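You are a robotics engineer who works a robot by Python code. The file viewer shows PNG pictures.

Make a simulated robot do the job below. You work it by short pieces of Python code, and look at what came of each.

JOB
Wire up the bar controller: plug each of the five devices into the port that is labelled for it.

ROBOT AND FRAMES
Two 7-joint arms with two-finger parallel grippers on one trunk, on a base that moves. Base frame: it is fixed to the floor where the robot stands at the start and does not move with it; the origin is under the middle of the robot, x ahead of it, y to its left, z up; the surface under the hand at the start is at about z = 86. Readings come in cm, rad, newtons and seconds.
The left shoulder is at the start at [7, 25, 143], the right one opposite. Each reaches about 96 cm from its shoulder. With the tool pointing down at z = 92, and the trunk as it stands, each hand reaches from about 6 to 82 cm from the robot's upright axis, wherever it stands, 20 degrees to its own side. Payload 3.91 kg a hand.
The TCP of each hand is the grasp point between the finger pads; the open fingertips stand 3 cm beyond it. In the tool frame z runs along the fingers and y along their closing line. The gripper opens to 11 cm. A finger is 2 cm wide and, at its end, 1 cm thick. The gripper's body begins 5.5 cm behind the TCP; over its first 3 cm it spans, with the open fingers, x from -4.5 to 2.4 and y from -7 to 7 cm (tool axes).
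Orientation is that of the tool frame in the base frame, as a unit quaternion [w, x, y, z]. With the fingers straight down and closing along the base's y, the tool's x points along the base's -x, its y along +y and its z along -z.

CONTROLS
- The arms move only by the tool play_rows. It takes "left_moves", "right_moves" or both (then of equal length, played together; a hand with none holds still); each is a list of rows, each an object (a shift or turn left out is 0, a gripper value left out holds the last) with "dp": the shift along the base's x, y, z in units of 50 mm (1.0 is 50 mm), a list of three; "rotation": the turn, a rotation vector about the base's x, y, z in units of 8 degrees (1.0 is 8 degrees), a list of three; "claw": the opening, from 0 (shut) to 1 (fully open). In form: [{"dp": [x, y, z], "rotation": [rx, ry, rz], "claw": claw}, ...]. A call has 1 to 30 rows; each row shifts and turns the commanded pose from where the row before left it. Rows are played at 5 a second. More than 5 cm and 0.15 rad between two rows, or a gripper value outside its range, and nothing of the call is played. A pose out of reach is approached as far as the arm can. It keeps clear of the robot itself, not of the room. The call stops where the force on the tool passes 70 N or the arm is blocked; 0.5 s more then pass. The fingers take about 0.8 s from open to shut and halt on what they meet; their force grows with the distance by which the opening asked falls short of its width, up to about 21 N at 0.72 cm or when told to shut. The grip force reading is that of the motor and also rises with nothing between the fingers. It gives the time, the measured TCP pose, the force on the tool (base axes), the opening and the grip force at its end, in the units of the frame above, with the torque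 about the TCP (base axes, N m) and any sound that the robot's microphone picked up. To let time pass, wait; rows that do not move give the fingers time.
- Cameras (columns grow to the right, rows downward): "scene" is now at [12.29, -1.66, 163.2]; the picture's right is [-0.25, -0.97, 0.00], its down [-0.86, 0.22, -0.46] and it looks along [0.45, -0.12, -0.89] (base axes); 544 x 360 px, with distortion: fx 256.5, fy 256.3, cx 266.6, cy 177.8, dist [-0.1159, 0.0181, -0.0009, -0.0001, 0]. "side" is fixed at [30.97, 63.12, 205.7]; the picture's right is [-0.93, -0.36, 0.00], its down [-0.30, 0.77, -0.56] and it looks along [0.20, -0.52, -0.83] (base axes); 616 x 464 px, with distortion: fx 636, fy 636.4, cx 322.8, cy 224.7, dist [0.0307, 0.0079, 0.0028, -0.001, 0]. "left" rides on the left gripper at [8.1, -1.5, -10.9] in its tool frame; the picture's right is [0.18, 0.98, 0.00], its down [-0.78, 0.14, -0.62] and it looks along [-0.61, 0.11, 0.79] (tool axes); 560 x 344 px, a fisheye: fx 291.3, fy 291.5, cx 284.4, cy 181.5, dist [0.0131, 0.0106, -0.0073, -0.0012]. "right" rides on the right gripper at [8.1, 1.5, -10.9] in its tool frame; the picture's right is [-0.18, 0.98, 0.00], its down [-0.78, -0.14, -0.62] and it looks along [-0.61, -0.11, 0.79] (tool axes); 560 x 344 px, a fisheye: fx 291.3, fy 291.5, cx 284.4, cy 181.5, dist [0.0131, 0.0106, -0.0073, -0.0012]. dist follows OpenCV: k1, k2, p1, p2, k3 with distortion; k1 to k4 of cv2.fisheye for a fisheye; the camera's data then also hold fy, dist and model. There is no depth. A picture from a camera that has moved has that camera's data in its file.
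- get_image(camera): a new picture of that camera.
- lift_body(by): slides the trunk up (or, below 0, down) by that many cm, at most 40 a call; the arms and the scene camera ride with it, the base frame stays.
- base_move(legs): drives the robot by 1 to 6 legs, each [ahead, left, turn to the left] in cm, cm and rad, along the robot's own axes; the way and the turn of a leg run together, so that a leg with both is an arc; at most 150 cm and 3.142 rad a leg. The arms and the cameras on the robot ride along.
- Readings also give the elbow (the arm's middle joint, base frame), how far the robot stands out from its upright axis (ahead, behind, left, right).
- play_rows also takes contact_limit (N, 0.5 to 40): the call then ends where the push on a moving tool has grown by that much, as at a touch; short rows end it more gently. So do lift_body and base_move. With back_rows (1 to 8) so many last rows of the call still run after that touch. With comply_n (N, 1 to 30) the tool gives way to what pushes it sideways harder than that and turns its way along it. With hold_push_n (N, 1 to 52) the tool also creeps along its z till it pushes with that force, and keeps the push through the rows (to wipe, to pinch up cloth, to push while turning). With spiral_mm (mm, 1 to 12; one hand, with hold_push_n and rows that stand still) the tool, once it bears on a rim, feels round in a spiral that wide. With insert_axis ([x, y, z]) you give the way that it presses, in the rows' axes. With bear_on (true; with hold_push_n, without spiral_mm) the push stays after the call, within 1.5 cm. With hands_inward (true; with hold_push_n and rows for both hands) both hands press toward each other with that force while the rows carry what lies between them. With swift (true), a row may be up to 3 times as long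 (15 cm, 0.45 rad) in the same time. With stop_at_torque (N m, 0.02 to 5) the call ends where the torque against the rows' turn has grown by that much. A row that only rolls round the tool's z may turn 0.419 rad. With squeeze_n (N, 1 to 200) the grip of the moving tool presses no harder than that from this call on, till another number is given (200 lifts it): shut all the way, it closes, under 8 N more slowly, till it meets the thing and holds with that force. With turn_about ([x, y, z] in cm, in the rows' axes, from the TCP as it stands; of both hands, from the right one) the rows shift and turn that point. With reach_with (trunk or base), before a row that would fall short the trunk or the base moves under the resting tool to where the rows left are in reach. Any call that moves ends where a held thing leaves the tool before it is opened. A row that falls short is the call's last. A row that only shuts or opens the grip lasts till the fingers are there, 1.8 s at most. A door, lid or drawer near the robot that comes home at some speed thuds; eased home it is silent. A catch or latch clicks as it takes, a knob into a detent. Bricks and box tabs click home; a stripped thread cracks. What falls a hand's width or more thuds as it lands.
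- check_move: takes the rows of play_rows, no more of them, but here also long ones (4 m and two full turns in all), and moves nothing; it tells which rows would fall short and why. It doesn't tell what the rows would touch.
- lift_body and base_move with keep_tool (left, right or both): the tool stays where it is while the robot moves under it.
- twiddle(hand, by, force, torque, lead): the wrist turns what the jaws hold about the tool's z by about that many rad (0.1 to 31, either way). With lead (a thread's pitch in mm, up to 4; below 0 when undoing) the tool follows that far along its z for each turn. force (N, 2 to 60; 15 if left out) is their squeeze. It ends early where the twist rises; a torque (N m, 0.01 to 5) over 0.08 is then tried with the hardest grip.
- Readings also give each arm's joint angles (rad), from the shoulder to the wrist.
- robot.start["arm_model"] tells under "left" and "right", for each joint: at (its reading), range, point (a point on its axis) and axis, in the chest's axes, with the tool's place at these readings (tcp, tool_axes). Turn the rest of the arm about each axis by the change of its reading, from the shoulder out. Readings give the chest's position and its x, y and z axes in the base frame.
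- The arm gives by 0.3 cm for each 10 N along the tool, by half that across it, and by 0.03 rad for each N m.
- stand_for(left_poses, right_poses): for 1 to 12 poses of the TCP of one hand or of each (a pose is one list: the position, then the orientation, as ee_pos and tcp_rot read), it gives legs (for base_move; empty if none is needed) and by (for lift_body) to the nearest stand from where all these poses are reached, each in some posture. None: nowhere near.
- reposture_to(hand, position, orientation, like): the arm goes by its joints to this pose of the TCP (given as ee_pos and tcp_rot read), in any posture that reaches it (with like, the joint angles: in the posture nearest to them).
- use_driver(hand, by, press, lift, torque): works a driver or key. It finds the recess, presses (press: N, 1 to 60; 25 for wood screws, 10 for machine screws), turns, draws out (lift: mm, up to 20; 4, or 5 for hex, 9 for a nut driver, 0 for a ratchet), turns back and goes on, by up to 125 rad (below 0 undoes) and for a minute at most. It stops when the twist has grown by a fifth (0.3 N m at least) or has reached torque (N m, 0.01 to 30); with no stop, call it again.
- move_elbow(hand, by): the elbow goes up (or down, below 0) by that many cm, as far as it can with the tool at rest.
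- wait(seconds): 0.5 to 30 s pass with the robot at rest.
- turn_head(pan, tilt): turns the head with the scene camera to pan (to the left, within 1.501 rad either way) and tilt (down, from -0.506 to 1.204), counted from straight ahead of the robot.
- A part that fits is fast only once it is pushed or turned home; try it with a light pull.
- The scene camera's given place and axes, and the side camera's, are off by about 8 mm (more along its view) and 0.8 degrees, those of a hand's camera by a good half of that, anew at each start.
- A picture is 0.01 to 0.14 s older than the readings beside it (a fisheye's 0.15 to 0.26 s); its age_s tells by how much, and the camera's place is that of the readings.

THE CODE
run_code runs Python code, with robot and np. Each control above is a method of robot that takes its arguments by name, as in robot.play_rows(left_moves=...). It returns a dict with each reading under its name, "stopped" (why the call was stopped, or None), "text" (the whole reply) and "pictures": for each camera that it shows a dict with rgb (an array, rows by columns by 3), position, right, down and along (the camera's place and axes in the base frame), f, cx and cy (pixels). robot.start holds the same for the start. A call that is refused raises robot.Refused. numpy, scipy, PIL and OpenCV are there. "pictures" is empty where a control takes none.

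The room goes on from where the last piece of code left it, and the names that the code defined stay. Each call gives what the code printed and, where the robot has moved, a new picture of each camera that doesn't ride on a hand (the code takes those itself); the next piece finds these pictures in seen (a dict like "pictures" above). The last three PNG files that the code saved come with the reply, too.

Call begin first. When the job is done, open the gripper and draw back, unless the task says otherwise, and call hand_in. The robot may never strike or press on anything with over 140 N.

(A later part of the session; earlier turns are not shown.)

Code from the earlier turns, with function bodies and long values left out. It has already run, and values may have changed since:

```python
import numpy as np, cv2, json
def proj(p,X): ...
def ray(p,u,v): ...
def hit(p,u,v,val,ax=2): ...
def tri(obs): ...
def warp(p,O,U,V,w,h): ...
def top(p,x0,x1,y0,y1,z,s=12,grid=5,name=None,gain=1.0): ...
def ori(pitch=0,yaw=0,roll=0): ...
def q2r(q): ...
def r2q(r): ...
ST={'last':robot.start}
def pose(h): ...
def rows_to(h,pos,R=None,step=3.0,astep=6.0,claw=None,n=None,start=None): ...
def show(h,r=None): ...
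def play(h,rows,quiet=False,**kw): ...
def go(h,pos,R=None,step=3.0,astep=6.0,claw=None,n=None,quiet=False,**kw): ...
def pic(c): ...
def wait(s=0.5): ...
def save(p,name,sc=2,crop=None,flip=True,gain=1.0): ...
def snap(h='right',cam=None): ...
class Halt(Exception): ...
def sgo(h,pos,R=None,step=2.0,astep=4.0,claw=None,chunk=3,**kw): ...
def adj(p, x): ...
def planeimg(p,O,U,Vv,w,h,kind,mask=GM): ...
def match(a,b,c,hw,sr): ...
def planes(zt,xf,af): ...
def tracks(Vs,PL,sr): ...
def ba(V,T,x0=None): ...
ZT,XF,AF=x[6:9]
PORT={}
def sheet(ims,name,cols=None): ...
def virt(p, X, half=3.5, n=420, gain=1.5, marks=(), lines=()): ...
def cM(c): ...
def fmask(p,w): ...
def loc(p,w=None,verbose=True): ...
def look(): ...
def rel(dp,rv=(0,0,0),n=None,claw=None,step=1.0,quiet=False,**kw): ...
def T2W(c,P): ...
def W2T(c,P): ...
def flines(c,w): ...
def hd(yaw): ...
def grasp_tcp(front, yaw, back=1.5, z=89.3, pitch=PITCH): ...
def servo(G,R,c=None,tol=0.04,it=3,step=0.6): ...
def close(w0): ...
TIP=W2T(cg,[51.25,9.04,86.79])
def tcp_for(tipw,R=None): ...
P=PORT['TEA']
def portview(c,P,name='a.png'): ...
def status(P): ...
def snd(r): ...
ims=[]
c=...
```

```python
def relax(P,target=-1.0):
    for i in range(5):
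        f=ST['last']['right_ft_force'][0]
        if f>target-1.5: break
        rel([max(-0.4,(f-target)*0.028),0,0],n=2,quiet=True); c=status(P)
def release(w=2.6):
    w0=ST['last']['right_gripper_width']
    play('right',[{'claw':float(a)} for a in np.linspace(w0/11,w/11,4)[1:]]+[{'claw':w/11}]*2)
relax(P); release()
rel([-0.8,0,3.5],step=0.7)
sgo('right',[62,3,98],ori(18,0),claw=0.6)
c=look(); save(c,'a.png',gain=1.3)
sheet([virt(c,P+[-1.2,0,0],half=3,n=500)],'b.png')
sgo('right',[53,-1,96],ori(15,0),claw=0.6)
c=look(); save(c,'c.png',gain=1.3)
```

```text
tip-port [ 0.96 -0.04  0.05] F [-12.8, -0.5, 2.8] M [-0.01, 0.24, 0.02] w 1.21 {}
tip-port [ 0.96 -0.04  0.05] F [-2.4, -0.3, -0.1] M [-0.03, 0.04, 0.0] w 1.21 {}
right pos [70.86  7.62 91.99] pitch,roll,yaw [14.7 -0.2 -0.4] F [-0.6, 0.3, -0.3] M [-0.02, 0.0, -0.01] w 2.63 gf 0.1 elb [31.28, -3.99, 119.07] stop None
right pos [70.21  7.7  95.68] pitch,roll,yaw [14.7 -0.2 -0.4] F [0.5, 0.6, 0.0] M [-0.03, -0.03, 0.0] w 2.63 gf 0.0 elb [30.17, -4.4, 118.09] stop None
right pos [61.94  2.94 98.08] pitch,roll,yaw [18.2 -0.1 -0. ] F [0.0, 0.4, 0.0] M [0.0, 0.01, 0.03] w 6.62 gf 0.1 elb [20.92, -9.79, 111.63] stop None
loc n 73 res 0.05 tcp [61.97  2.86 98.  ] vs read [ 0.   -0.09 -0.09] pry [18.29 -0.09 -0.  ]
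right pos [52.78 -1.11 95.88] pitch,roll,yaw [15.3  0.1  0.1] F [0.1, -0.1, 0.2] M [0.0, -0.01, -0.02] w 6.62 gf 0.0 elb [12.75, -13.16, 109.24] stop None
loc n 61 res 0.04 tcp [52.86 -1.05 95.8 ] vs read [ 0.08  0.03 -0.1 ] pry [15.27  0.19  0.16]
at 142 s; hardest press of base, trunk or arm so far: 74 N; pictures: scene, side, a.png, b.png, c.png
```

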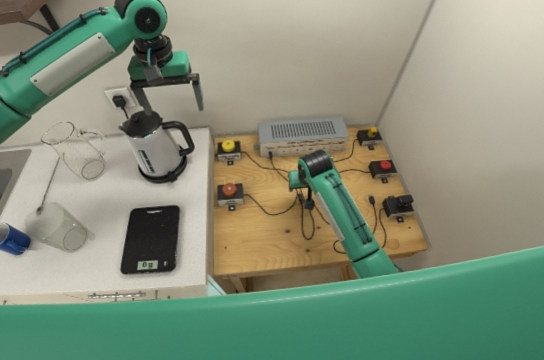

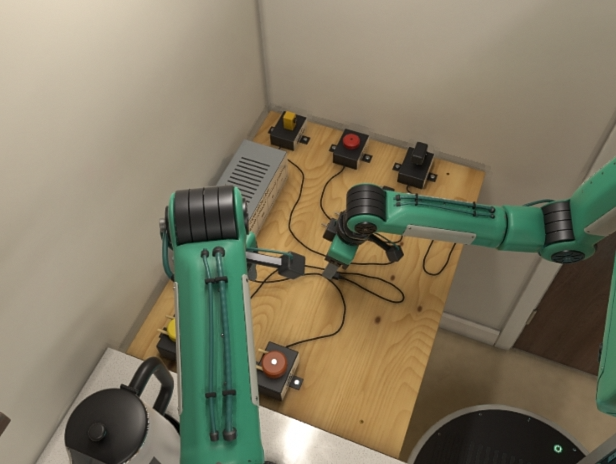

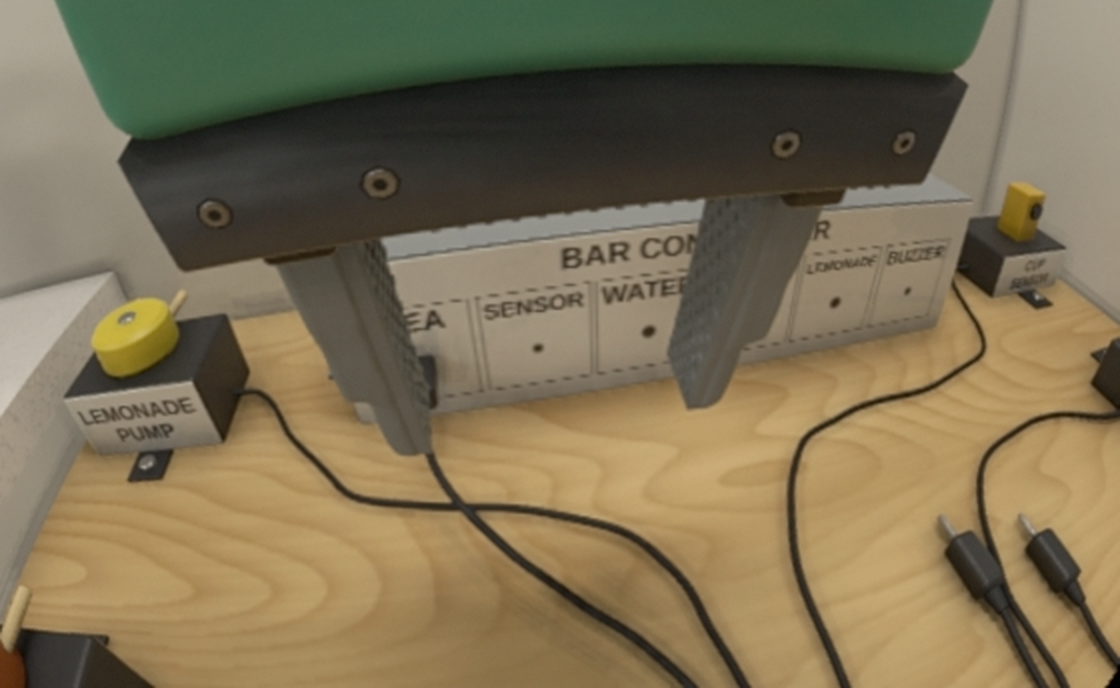

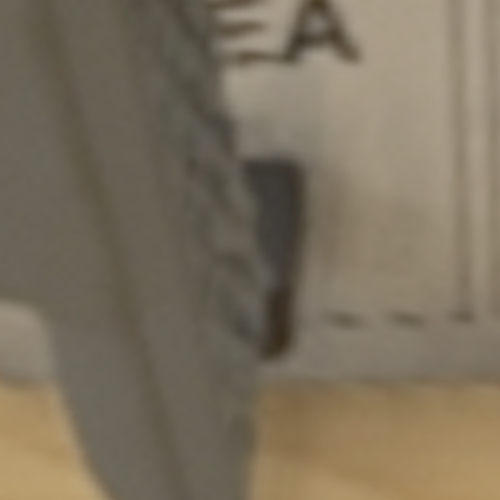

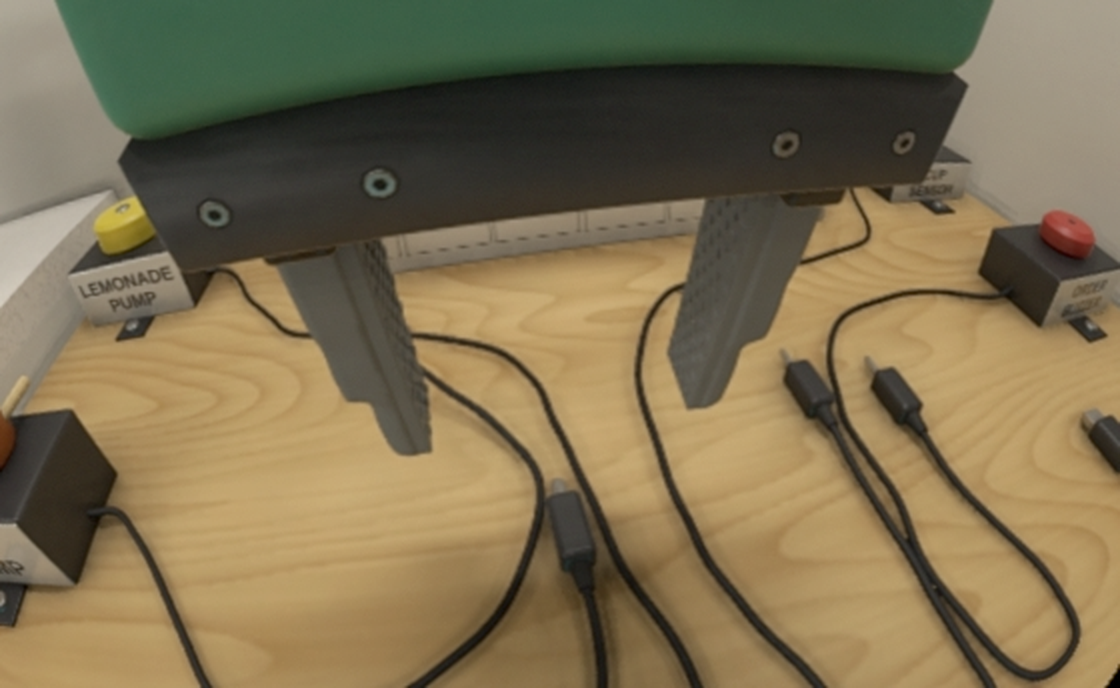

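```python
sgo('right',[57,-1,95],ori(12,0),claw=1.0)
c=look()
top(c,46,70,-18,10,ZT+0.2,s=36,grid=2,name='a.png',gain=1.3)
```

```text
right pos [57.17 -0.92 94.92] pitch,roll,yaw [11.7  0.1  0.1] F [-0.3, -0.7, 0.9] M [0.0, -0.01, 0.0] w 10.99 gf 0.0 elb [17.37, -12.05, 110.42] stop None
loc n 57 res 0.05 tcp [57.1  -0.89 95.  ] vs read [-0.06  0.06  0.08] pry [11.9   0.09  0.09]
at 143 s; hardest press of base, trunk or arm so far: 74 N; pictures: scene, side, a.png
```

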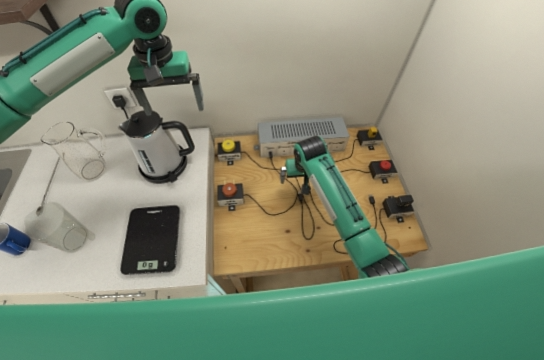

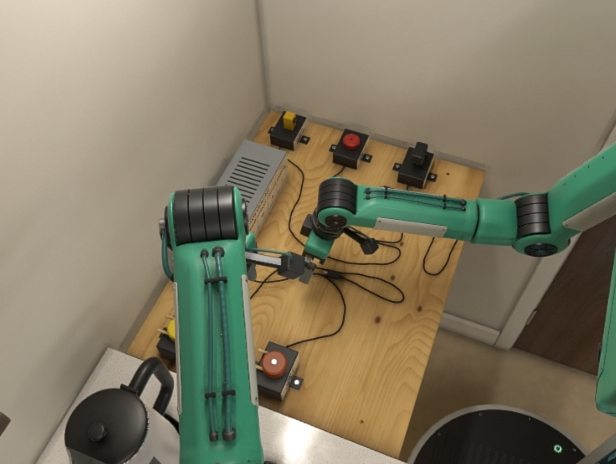

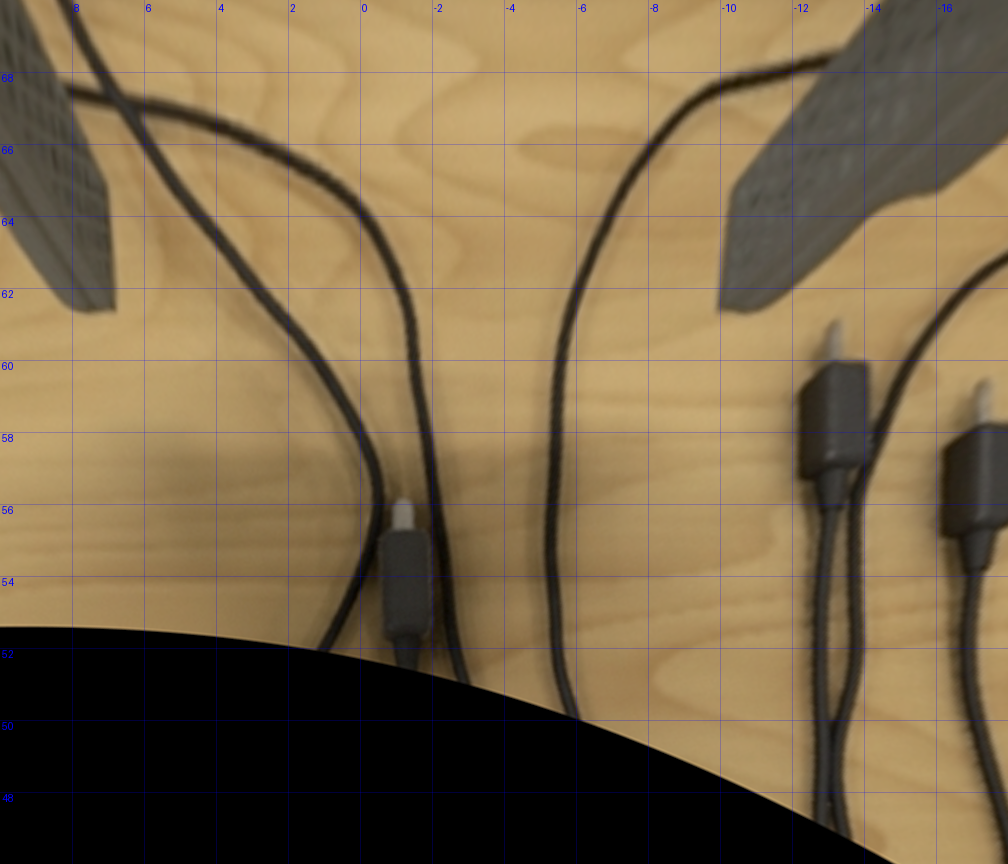

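```python
def ftcp(xy,yaw,z): g=np.array([xy[0],xy[1],0.])-hd(yaw)*3*np.sin(np.radians(15)); g[2]=z; return g
sgo('right',ftcp((62.5,0.9),30,92.5),ori(15,30),claw=0); rel([0,0,0],n=3,claw=0,quiet=True)
c=servo(ftcp((62.5,0.9),30,90.6),ori(15,30),it=1)
i1=virt(c,T2W(c,[0,0,3]),half=5,n=500)
r=rel(ftcp((62.5,0.9),30,89.27)-c['tcp'],step=0.25,contact_limit=4); c=look()
i2=virt(c,T2W(c,[0,0,3]),half=5,n=500)
sheet([i1,i2],'a.png')
```

```text
right pos [61.71  0.5  92.58] pitch,roll,yaw [14.9 -0.2 29.7] F [0.0, 0.2, 0.2] M [0.03, 0.0, 0.02] w 0.01 gf 16.7 elb [21.95, -13.84, 112.65] stop None
loc n 66 res 0.06 tcp [61.84  0.53 92.62] vs read [0.14 0.05 0.03] pry [14.96 -0.26 29.57]
loc n 56 res 0.06 tcp [61.85  0.51 90.63] vs read [ 0.1  -0.04 -0.04] pry [15.19  0.17 30.09]
right pos [61.67  0.53 89.09] pitch,roll,yaw [15.2  0.2 30.1] F [-0.7, -0.7, 1.5] M [-0.04, 0.06, 0.01] w 0.01 gf 16.6 elb [22.16, -13.23, 112.66] stop None
loc n 47 res 0.07 tcp [61.8   0.52 89.16] vs read [ 0.14 -0.05  0.07] pry [15.24  0.13 30.07]
at 151 s; hardest press of base, trunk or arm so far: 74 N; pictures: scene, side, a.png
```

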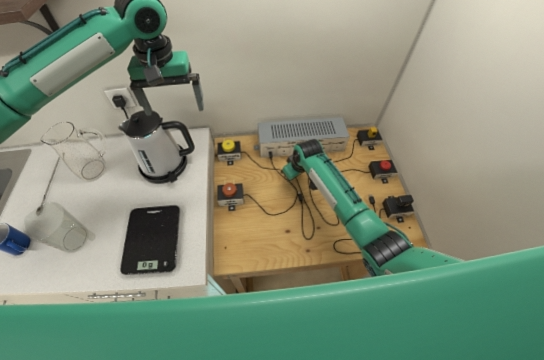

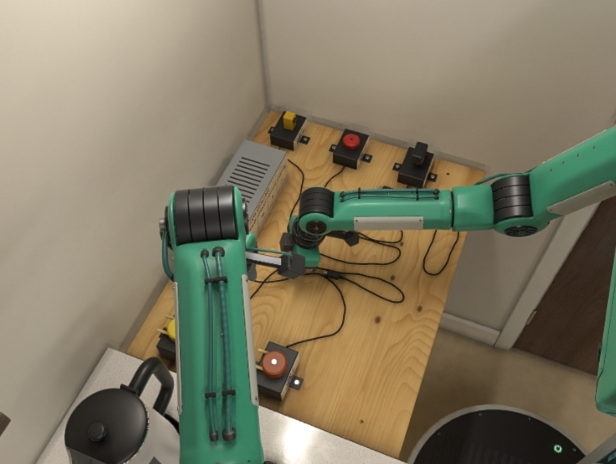

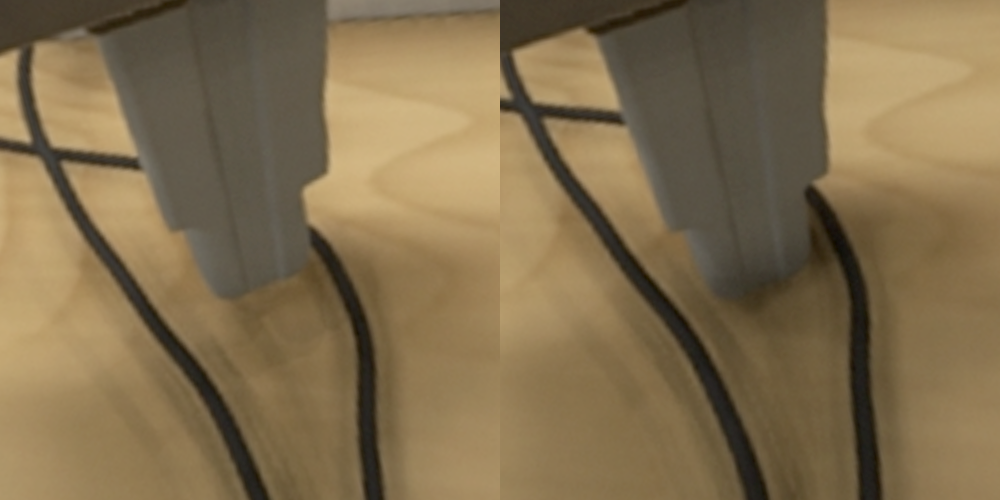

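```python
d=ftcp((59.0,-0.6),0,89.25)-c['tcp']
rel(d,(0,0,-30),step=0.4,claw=0.05,contact_limit=6); c=look()
i1=virt(c,T2W(c,[1.5,0,3]),half=5,n=500)
play('right',[{'claw':float(a)} for a in np.linspace(0.05,0.34,7)])
c=look(); i2=virt(c,T2W(c,[1.5,0,3]),half=5,n=500)
sheet([i1,i2],'a.png')
```

```text
right pos [58.21 -0.69 89.18] pitch,roll,yaw [15.2  0.3  0.4] F [0.5, 0.3, -0.1] M [-0.01, 0.01, -0.01] w 0.59 gf 0.1 elb [17.68, -11.27, 110.12] stop None
loc n 53 res 0.09 tcp [58.32 -0.64 89.14] vs read [ 0.1   0.04 -0.04] pry [15.06  0.24  0.34]
right pos [58.22 -0.68 89.21] pitch,roll,yaw [14.7  0.3  0.5] F [0.0, 0.5, 0.5] M [-0.01, -0.03, 0.01] w 3.76 gf 0.1 elb [17.69, -11.04, 110.5] stop None
loc n 50 res 0.09 tcp [58.33 -0.64 89.17] vs read [ 0.11  0.06 -0.05] pry [14.87  0.14  0.4 ]
at 156 s; hardest press of base, trunk or arm so far: 74 N; pictures: scene, side, a.png
```

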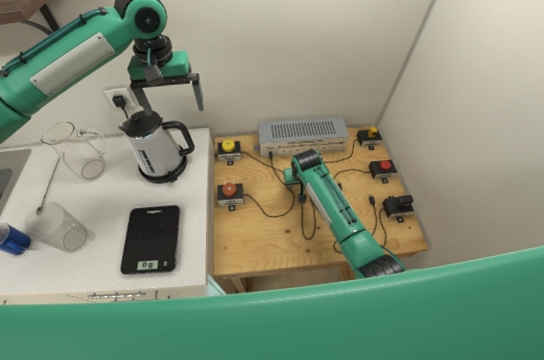

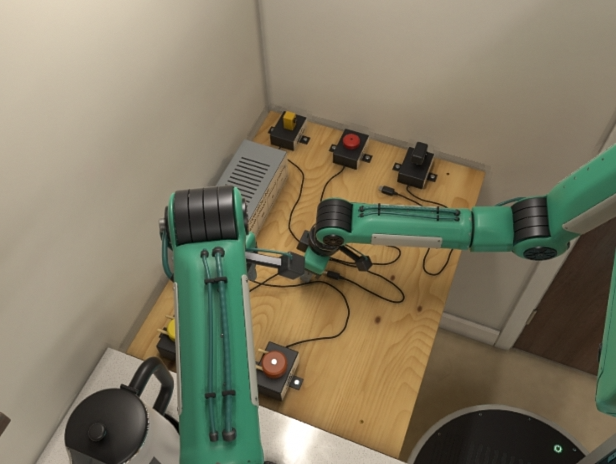

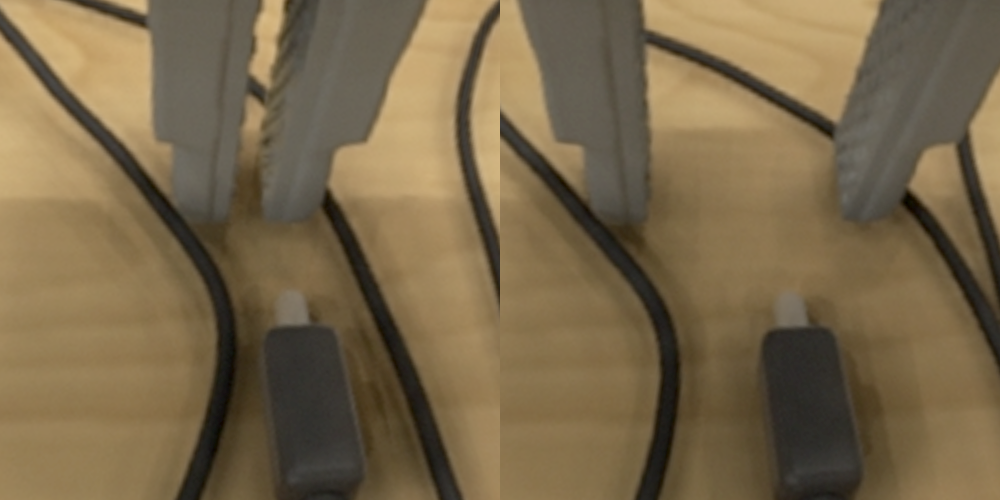

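```python
G=grasp_tcp([54.75,-1.16],1.8,z=89.27)
play('right',[{'claw':0.22}]*3,quiet=True)
rel([-0.3,G[1]-c['tcp'][1],0.1],(0,0,1.4),n=3,quiet=True); c=look()
c=servo(G,ori(15,1.8),c,it=1,step=0.5)
c=servo(G,ori(15,1.8),c,it=1,tol=0.1)
i1=virt(c,[53.6,-1.2,87.2],half=3,n=600,marks=[[55.8,-1.13,86.79],[51.2,-1.28,86.76]]); i1.save('a.png'); print(G)
```

```text
loc n 49 res 0.08 tcp [57.87 -1.28 89.3 ] vs read [ 0.07 -0.04 -0.08] pry [15.26  0.03  1.72]
loc n 26 res 0.06 tcp [52.47 -1.24 89.27] vs read [ 0.15  0.05 -0.01] pry [14.69  0.12  1.71]
[52.47 -1.23 89.27]
at 162 s; hardest press of base, trunk or arm so far: 74 N; pictures: scene, side, a.png
```

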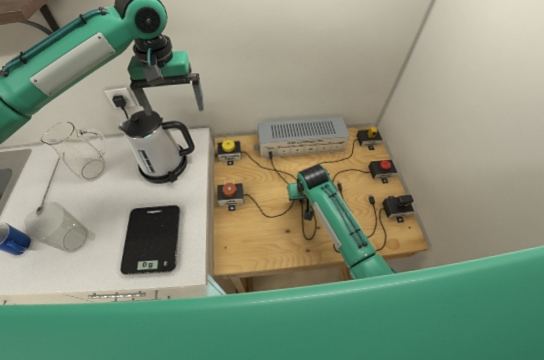

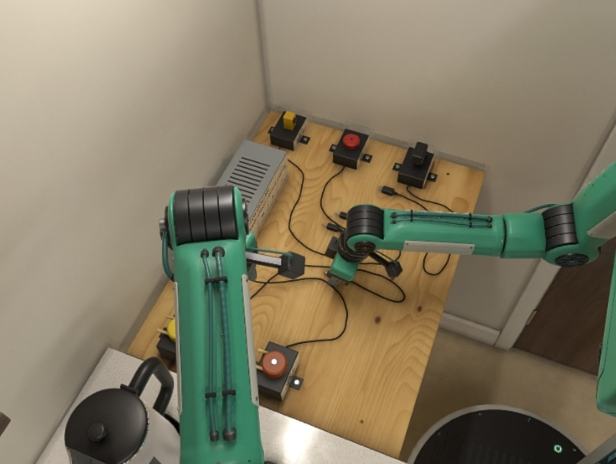

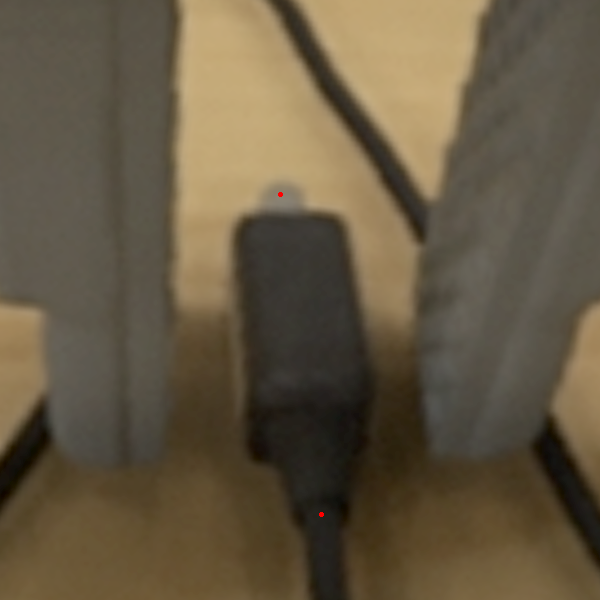

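```python
close(2.4); cg=look()
tipw=np.array([55.8,-1.13,86.79]); TIP=W2T(cg,tipw); print(TIP); TIP[1]=0.04
i1=virt(cg,T2W(cg,TIP)+[-2,0,0.3],half=3,n=500,marks=[T2W(cg,TIP)])
rel([0,0,3.2]); c=look()
i2=virt(c,T2W(c,TIP)+[-2,0,0.3],half=3,n=500,marks=[T2W(c,TIP)])
sheet([i1,i2],'a.png')
P=PORT['LEMONADE']; RI=ori(15,0)
sgo('right',tcp_for([69.5,-3,90.2]),RI,step=1.5)
sgo('right',tcp_for(P+[-2.5,0,0.4]),RI,step=1.5)
c=servo(tcp_for(P+[-0.4,0,0.06]),RI,it=3)
print('tip',T2W(c,TIP)-P); show('right'); portview(c,P,'b.png'); save(c,'c.png',gain=1.3)
```

```text
right pos [52.26 -1.24 89.25] pitch,roll,yaw [15.   0.3  1.8] F [0.1, 0.0, 1.1] M [-0.01, 0.03, 0.01] w 1.18 gf 21.1 elb [11.72, -12.93, 108.91] stop None
loc n 34 res 0.08 tcp [52.41 -1.18 89.24] vs read [0.15 0.06 0.  ] pry [14.87  0.38  1.68]
[-2.65 -0.07  3.24]
right pos [52.48 -1.07 92.48] pitch,roll,yaw [15.   0.3  1.8] F [-0.6, 0.5, -0.6] M [-0.02, -0.01, 0.0] w 1.18 gf 20.7 elb [12.37, -13.17, 109.27] stop None
loc n 63 res 0.06 tcp [52.52 -1.13 92.44] vs read [ 0.03 -0.08 -0.02] pry [14.85  0.37  1.69]
right pos [66.07 -3.3  92.78] pitch,roll,yaw [14.9 -0.1  0.1] F [0.1, -0.5, -0.1] M [-0.02, 0.03, 0.01] w 1.18 gf 20.6 elb [24.74, -11.43, 113.81] stop None
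right pos [ 67.48 -14.09  92.22] pitch,roll,yaw [14.9  0.3  0.2] F [-0.3, -0.3, -0.1] M [0.03, 0.01, 0.02] w 1.18 gf 21.2 elb [25.45, -16.25, 114.74] stop None
loc n 39 res 0.07 tcp [ 67.39 -14.1   92.19] vs read [-0.08 -0.01 -0.02] pry [14.86  0.3   0.15]
loc n 38 res 0.05 tcp [ 69.43 -13.95  92.1 ] vs read [-0.   -0.03  0.04] pry [15.27 -0.26 -0.39]
loc n 39 res 0.07 tcp [ 69.48 -14.07  92.07] vs read [0.07 0.03 0.09] pry [14.78  0.28  0.11]
tip [-0.39  0.04  0.07]
right pos [ 69.41 -14.1   91.98] pitch,roll,yaw [14.8  0.3  0.2] F [-0.3, -0.1, 1.1] M [-0.02, 0.04, -0.03] w 1.18 gf 21.2 elb [27.77, -15.6, 116.11] stop None
at 175 s; hardest press of base, trunk or arm so far: 74 N; pictures: scene, side, a.png, b.png, c.png
```

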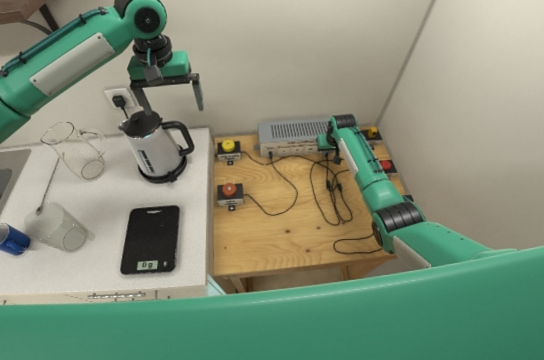

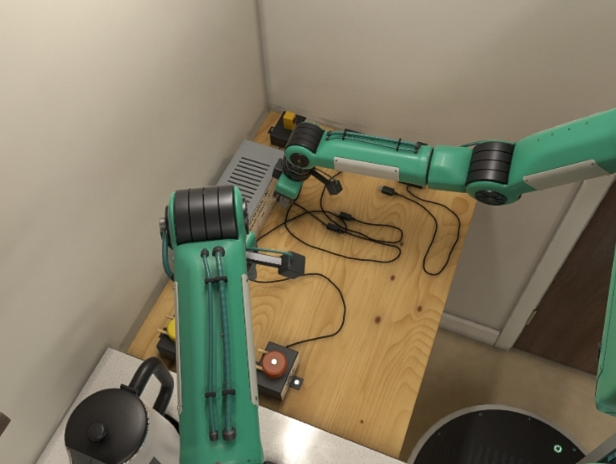

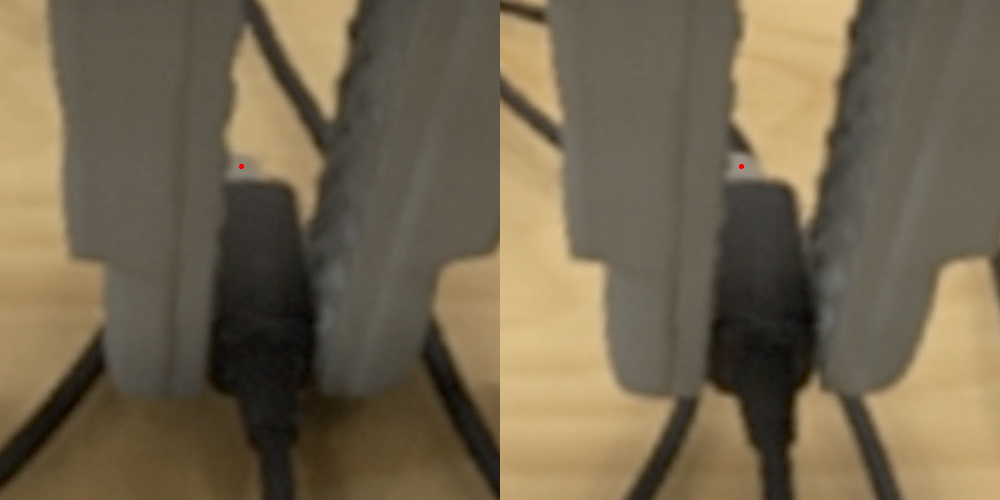

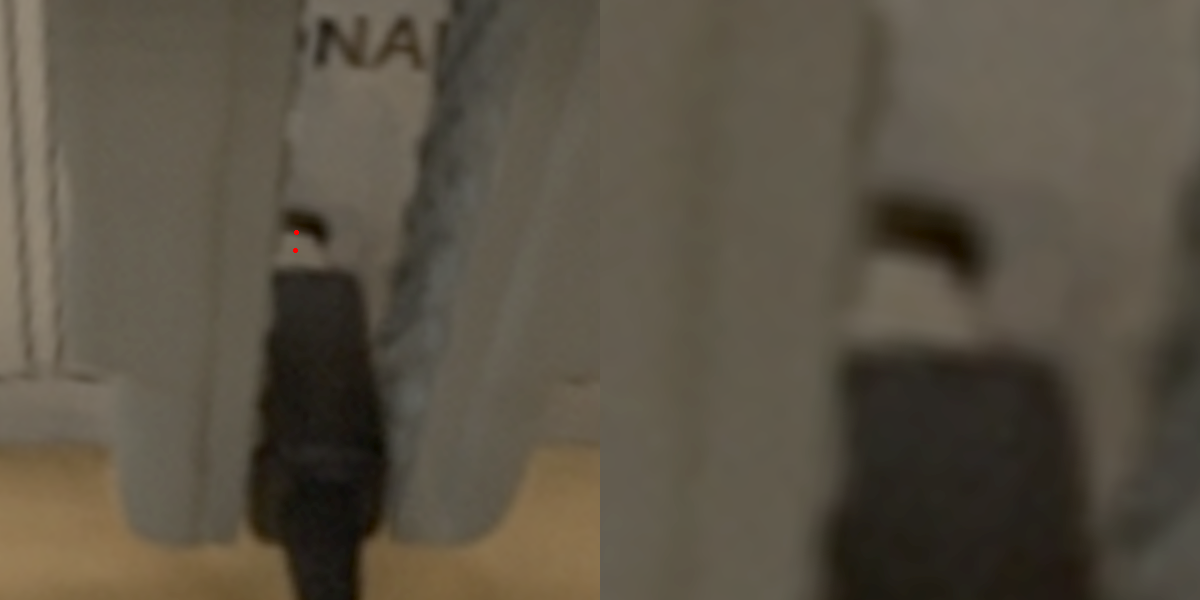

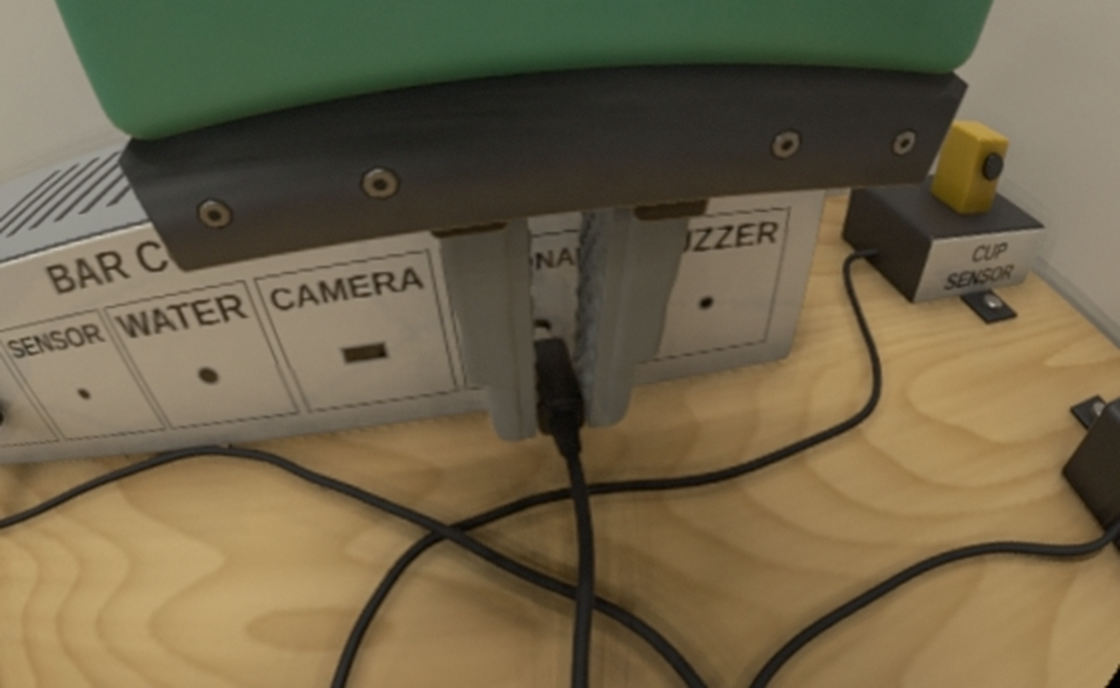

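```python
def push(P,steps=12,dx=0.22,fmax=18,minin=0.2):
    ims=[];heard=[]
    for i in range(steps):
        r=rel([dx,0,0],n=3,contact_limit=10,quiet=True); snd(r); c=status(P)
        d=(T2W(c,TIP)-P)[0]; f=-ST['last']['right_ft_force'][0]
        if r['stopped'] or f>fmax or (d<minin and f>5): break
    return c
r=rel([0.2,-0.04,0],n=2,quiet=True); c=status(P)
c=push(P); portview(c,P)
```

```text
tip-port [-0.12 -0.09  0.06] F [0.1, -0.6, -0.8] M [-0.01, 0.02, 0.03] w 1.18 {}
tip-port [ 0.01 -0.04 -0.02] F [-1.9, 2.3, -1.2] M [0.08, 0.07, 0.05] w 1.18 {}
tip-port [ 0.16 -0.04 -0.02] F [-3.2, 1.7, 0.0] M [0.02, 0.03, 0.05] w 1.18 {}
tip-port [ 0.29 -0.04 -0.02] F [-5.2, 2.6, 0.6] M [0.07, 0.1, 0.09] w 1.18 {}
tip-port [ 0.39 -0.04 -0.02] F [-9.7, 2.2, -0.3] M [0.09, 0.19, 0.11] w 1.18 {}
tip-port [ 0.49 -0.04 -0.02] F [-11.8, 3.4, 0.4] M [0.08, 0.28, 0.08] w 1.18 {}
  >> heard: snap
tip-port [ 0.8  -0.04 -0.02] F [-8.7, 2.2, 0.8] M [0.07, 0.24, 0.06] w 1.18 {}
tip-port [ 0.88 -0.04 -0.03] F [-14.5, 2.5, 4.0] M [0.06, 0.21, 0.02] w 1.18 {}
tip-port [ 0.89 -0.04 -0.03] F [-16.5, 3.0, 3.6] M [0.11, 0.25, 0.05] w 1.18 {}
tip-port [ 0.93 -0.04 -0.09] F [-22.7, 4.9, 3.3] M [0.09, 0.53, 0.05] w 1.18 {}
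at 190 s; hardest press of base, trunk or arm so far: 74 N; pictures: scene, side, a.png
```

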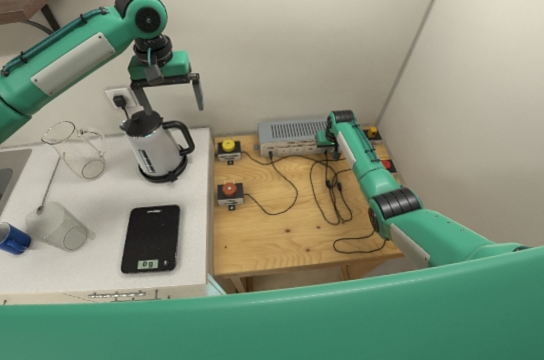

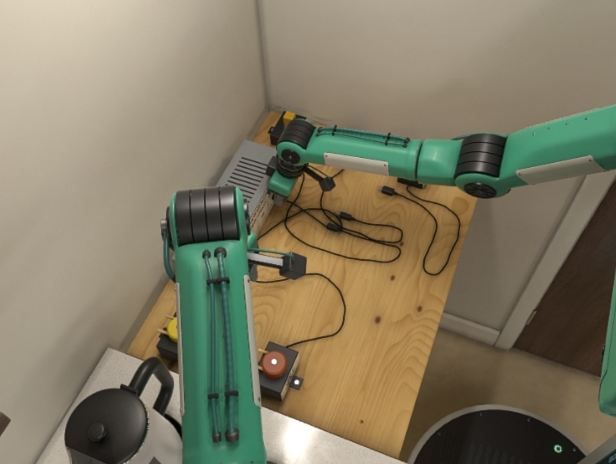

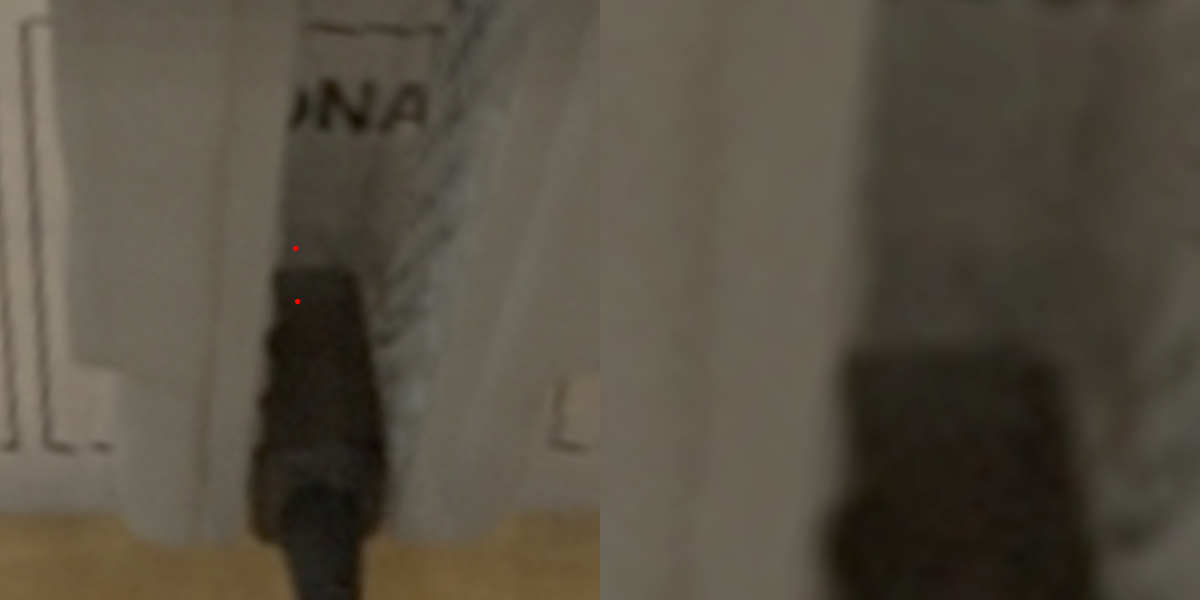

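```python
rel([-0.3,0.08,0],n=2,quiet=True); status(P)
relax(P); release()
rel([-0.8,0,3.8],step=0.7)
sgo('right',[60,-14,96],ori(15,0),claw=1)
c=look(); save(c,'a.png',gain=1.3); ca=c
sgo('right',[55,-13.5,95],ori(10,0),claw=1)
c=look(); save(c,'b.png',gain=1.3)
top(c,48,68,-24,-4,ZT+0.3,s=48,grid=2,name='c.png',gain=1.5)
```

```text
tip-port [ 0.93 -0.04 -0.09] F [-15.9, 2.4, 2.0] M [0.05, 0.43, -0.04] w 1.18 {}
tip-port [ 0.92 -0.03 -0.08] F [-3.0, 2.3, 0.3] M [0.05, 0.11, 0.02] w 1.18 {}
tip-port [ 0.92 -0.03 -0.08] F [-2.2, 2.7, -0.4] M [0.05, 0.12, 0.0] w 1.18 {}
right pos [ 70.88 -14.2   91.85] pitch,roll,yaw [14.6  0.5  0.1] F [0.2, -0.9, 0.3] M [0.01, -0.01, 0.01] w 2.6 gf 0.0 elb [29.08, -15.37, 117.25] stop None
right pos [ 70.07 -14.24  95.65] pitch,roll,yaw [14.7  0.5  0.1] F [1.1, 0.5, 0.2] M [0.0, -0.01, 0.01] w 2.6 gf 0.2 elb [27.89, -16.37, 116.66] stop None
right pos [ 60.22 -13.85  96.28] pitch,roll,yaw [14.8 -0.2  0.1] F [-0.9, -0.4, 0.4] M [0.0, 0.01, 0.0] w 10.99 gf 0.1 elb [18.18, -18.96, 111.94] stop None
loc n 34 res 0.07 tcp [ 60.12 -13.85  96.28] vs read [-0.08 -0.01 -0.01] pry [14.97 -0.27  0.11]
right pos [ 54.86 -13.42  94.96] pitch,roll,yaw [10.3 -0.4  0.2] F [0.2, 0.2, -0.1] M [-0.01, 0.02, -0.04] w 10.99 gf 0.1 elb [14.59, -19.12, 110.78] stop None
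loc n 34 res 0.09 tcp [ 54.9  -13.41  94.94] vs read [0.04 0.01 0.  ] pry [10.29 -0.28  0.13]
at 200 s; hardest press of base, trunk or arm so far: 74 N; pictures: scene, side, a.png, b.png, c.png
```

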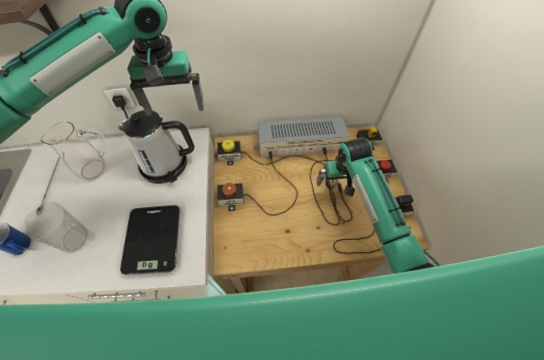

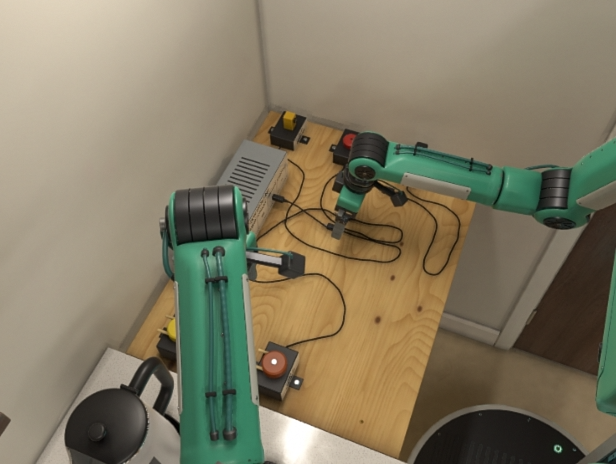

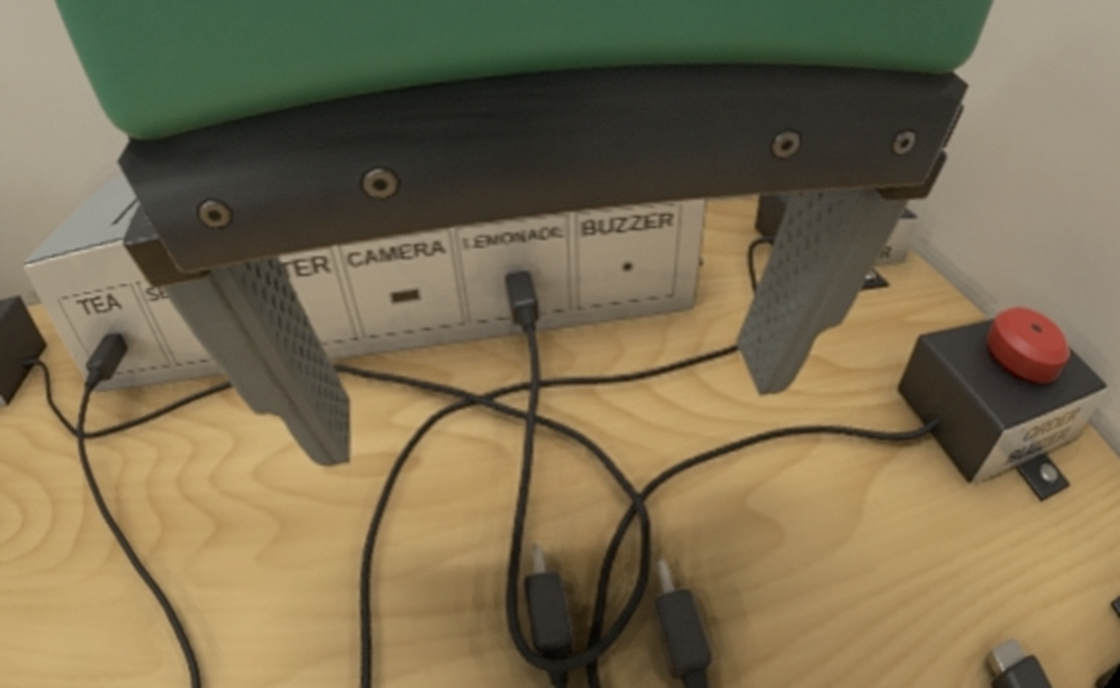

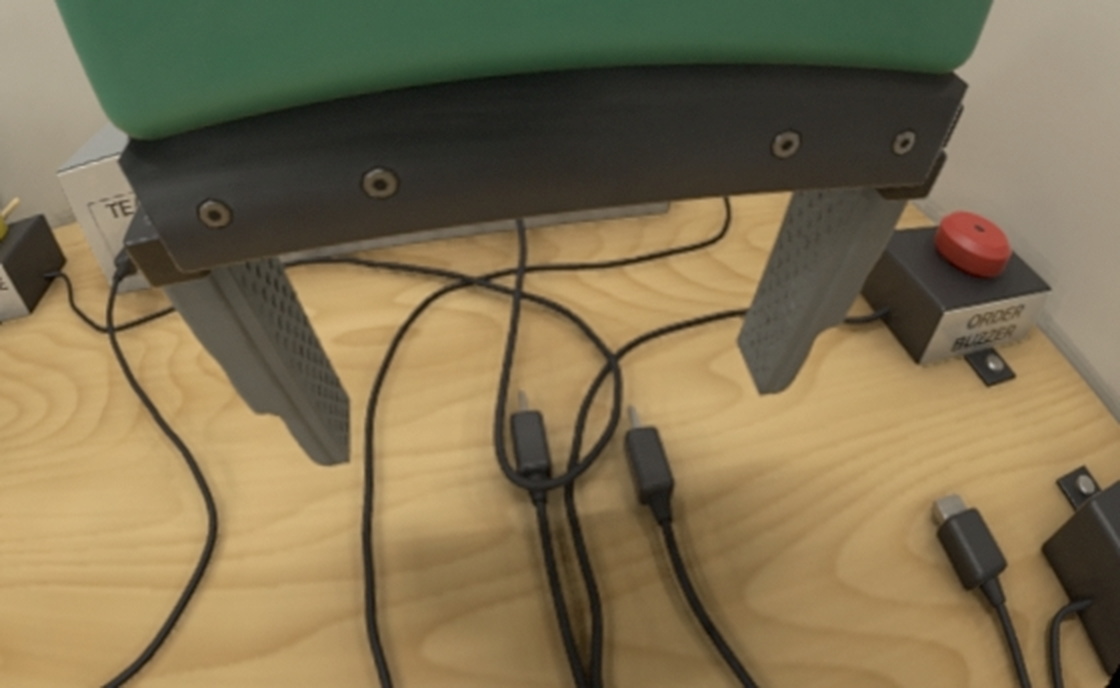

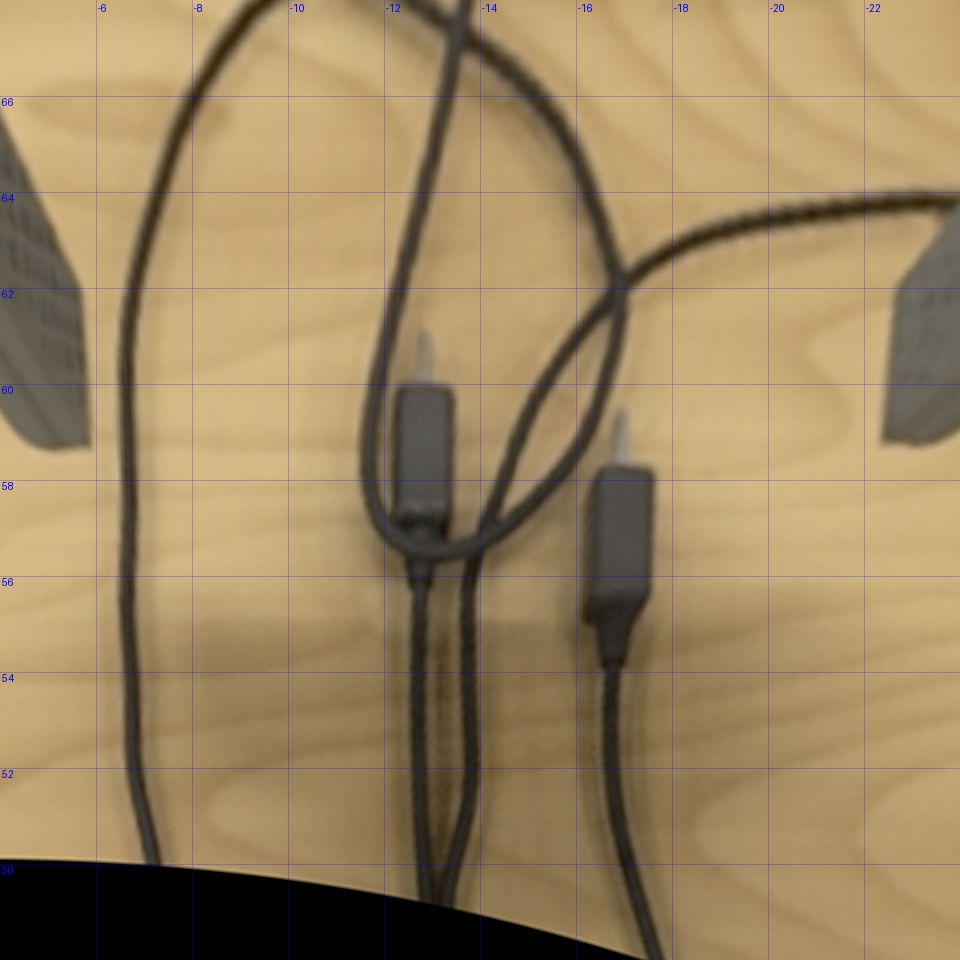

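```python
cb=c
sgo('right',[59,-10,94],ori(15,-50),claw=1)
cc=look(); save(cc,'a.png',gain=1.3)
def darkmap(c):
    g=c['rgb'].astype(np.float32)[...,0]; return cv2.GaussianBlur(g,(0,0),0.7)
def samp(g,uv): return cv2.remap(g,uv[...,0].astype(np.float32).reshape(1,-1),uv[...,1].astype(np.float32).reshape(1,-1),cv2.INTER_LINEAR,borderValue=255).ravel()
zs=np.arange(86.2,90.5,0.05)
for xy in [(66,-13.25),(64,-12.8),(62,-12.25),(60,-11.85),(58,-11.7),(56.5,-13.3),(57.3,-14.9),(59,-16.2),(60.5,-16.75),(64,-16.3)]:
    X0=np.array([*xy,ZT+.3]); d=X0-cb['position']; Xs=cb['position']+np.outer((zs-cb['position'][2])/d[2],d)
    g=samp(darkmap(cc),proj(cc,Xs)); dk=g<80
    runs=[(zs[a],zs[b-1]) for a,b in zip(np.flatnonzero(np.diff(np.r_[0,dk])==1),np.flatnonzero(np.diff(np.r_[dk,0])==-1)+1)]
    print(xy,[(np.round(cb['position']+d*((a+b)/2-cb['position'][2])/d[2],2).tolist(),round(b-a,2)) for a,b in runs])
```

```text
right pos [ 58.81 -10.14  94.06] pitch,roll,yaw [ 14.9   0.4 -50.2] F [0.9, 0.0, 0.1] M [-0.03, 0.03, -0.02] w 10.99 gf 0.0 elb [18.08, -9.33, 110.34] stop None
loc n 49 res 0.07 tcp [ 58.83 -10.2   93.98] vs read [ 0.03 -0.04 -0.07] pry [ 14.98   0.47 -50.14]
(66, -13.25) [([63.7, -13.08, 88.4], np.float64(0.5)), ([61.99, -12.96, 89.85], np.float64(0.7))]
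(64, -12.8) [([62.24, -12.7, 88.1], np.float64(0.4))]
(62, -12.25) [([60.57, -12.21, 87.95], np.float64(0.4)), ([58.61, -12.15, 90.02], np.float64(0.25))]
(60, -11.85) [([58.31, -11.84, 88.47], np.float64(2.75)), ([56.68, -11.83, 90.42], np.float64(0.05))]
(58, -11.7) [([56.88, -11.71, 88.0], np.float64(3.6))]
(56.5, -13.3) [([56.22, -13.26, 86.87], np.float64(1.35)), ([54.21, -12.98, 90.05], np.float64(0.8))]
(57.3, -14.9) [([57.02, -14.83, 86.85], np.float64(1.0)), ([55.61, -14.46, 88.92], np.float64(2.25))]
(59, -16.2) [([58.64, -16.08, 86.9], np.float64(0.7)), ([58.16, -15.93, 87.52], np.float64(0.15)), ([57.17, -15.6, 88.8], np.float64(0.1))]
(60.5, -16.75) [([60.25, -16.67, 86.72], np.float64(0.55))]
(64, -16.3) [([63.83, -16.26, 86.6], np.float64(0.8)), ([61.55, -15.7, 88.75], np.float64(0.3))]
at 205 s; hardest press of base, trunk or arm so far: 74 N; pictures: scene, side, a.png
```

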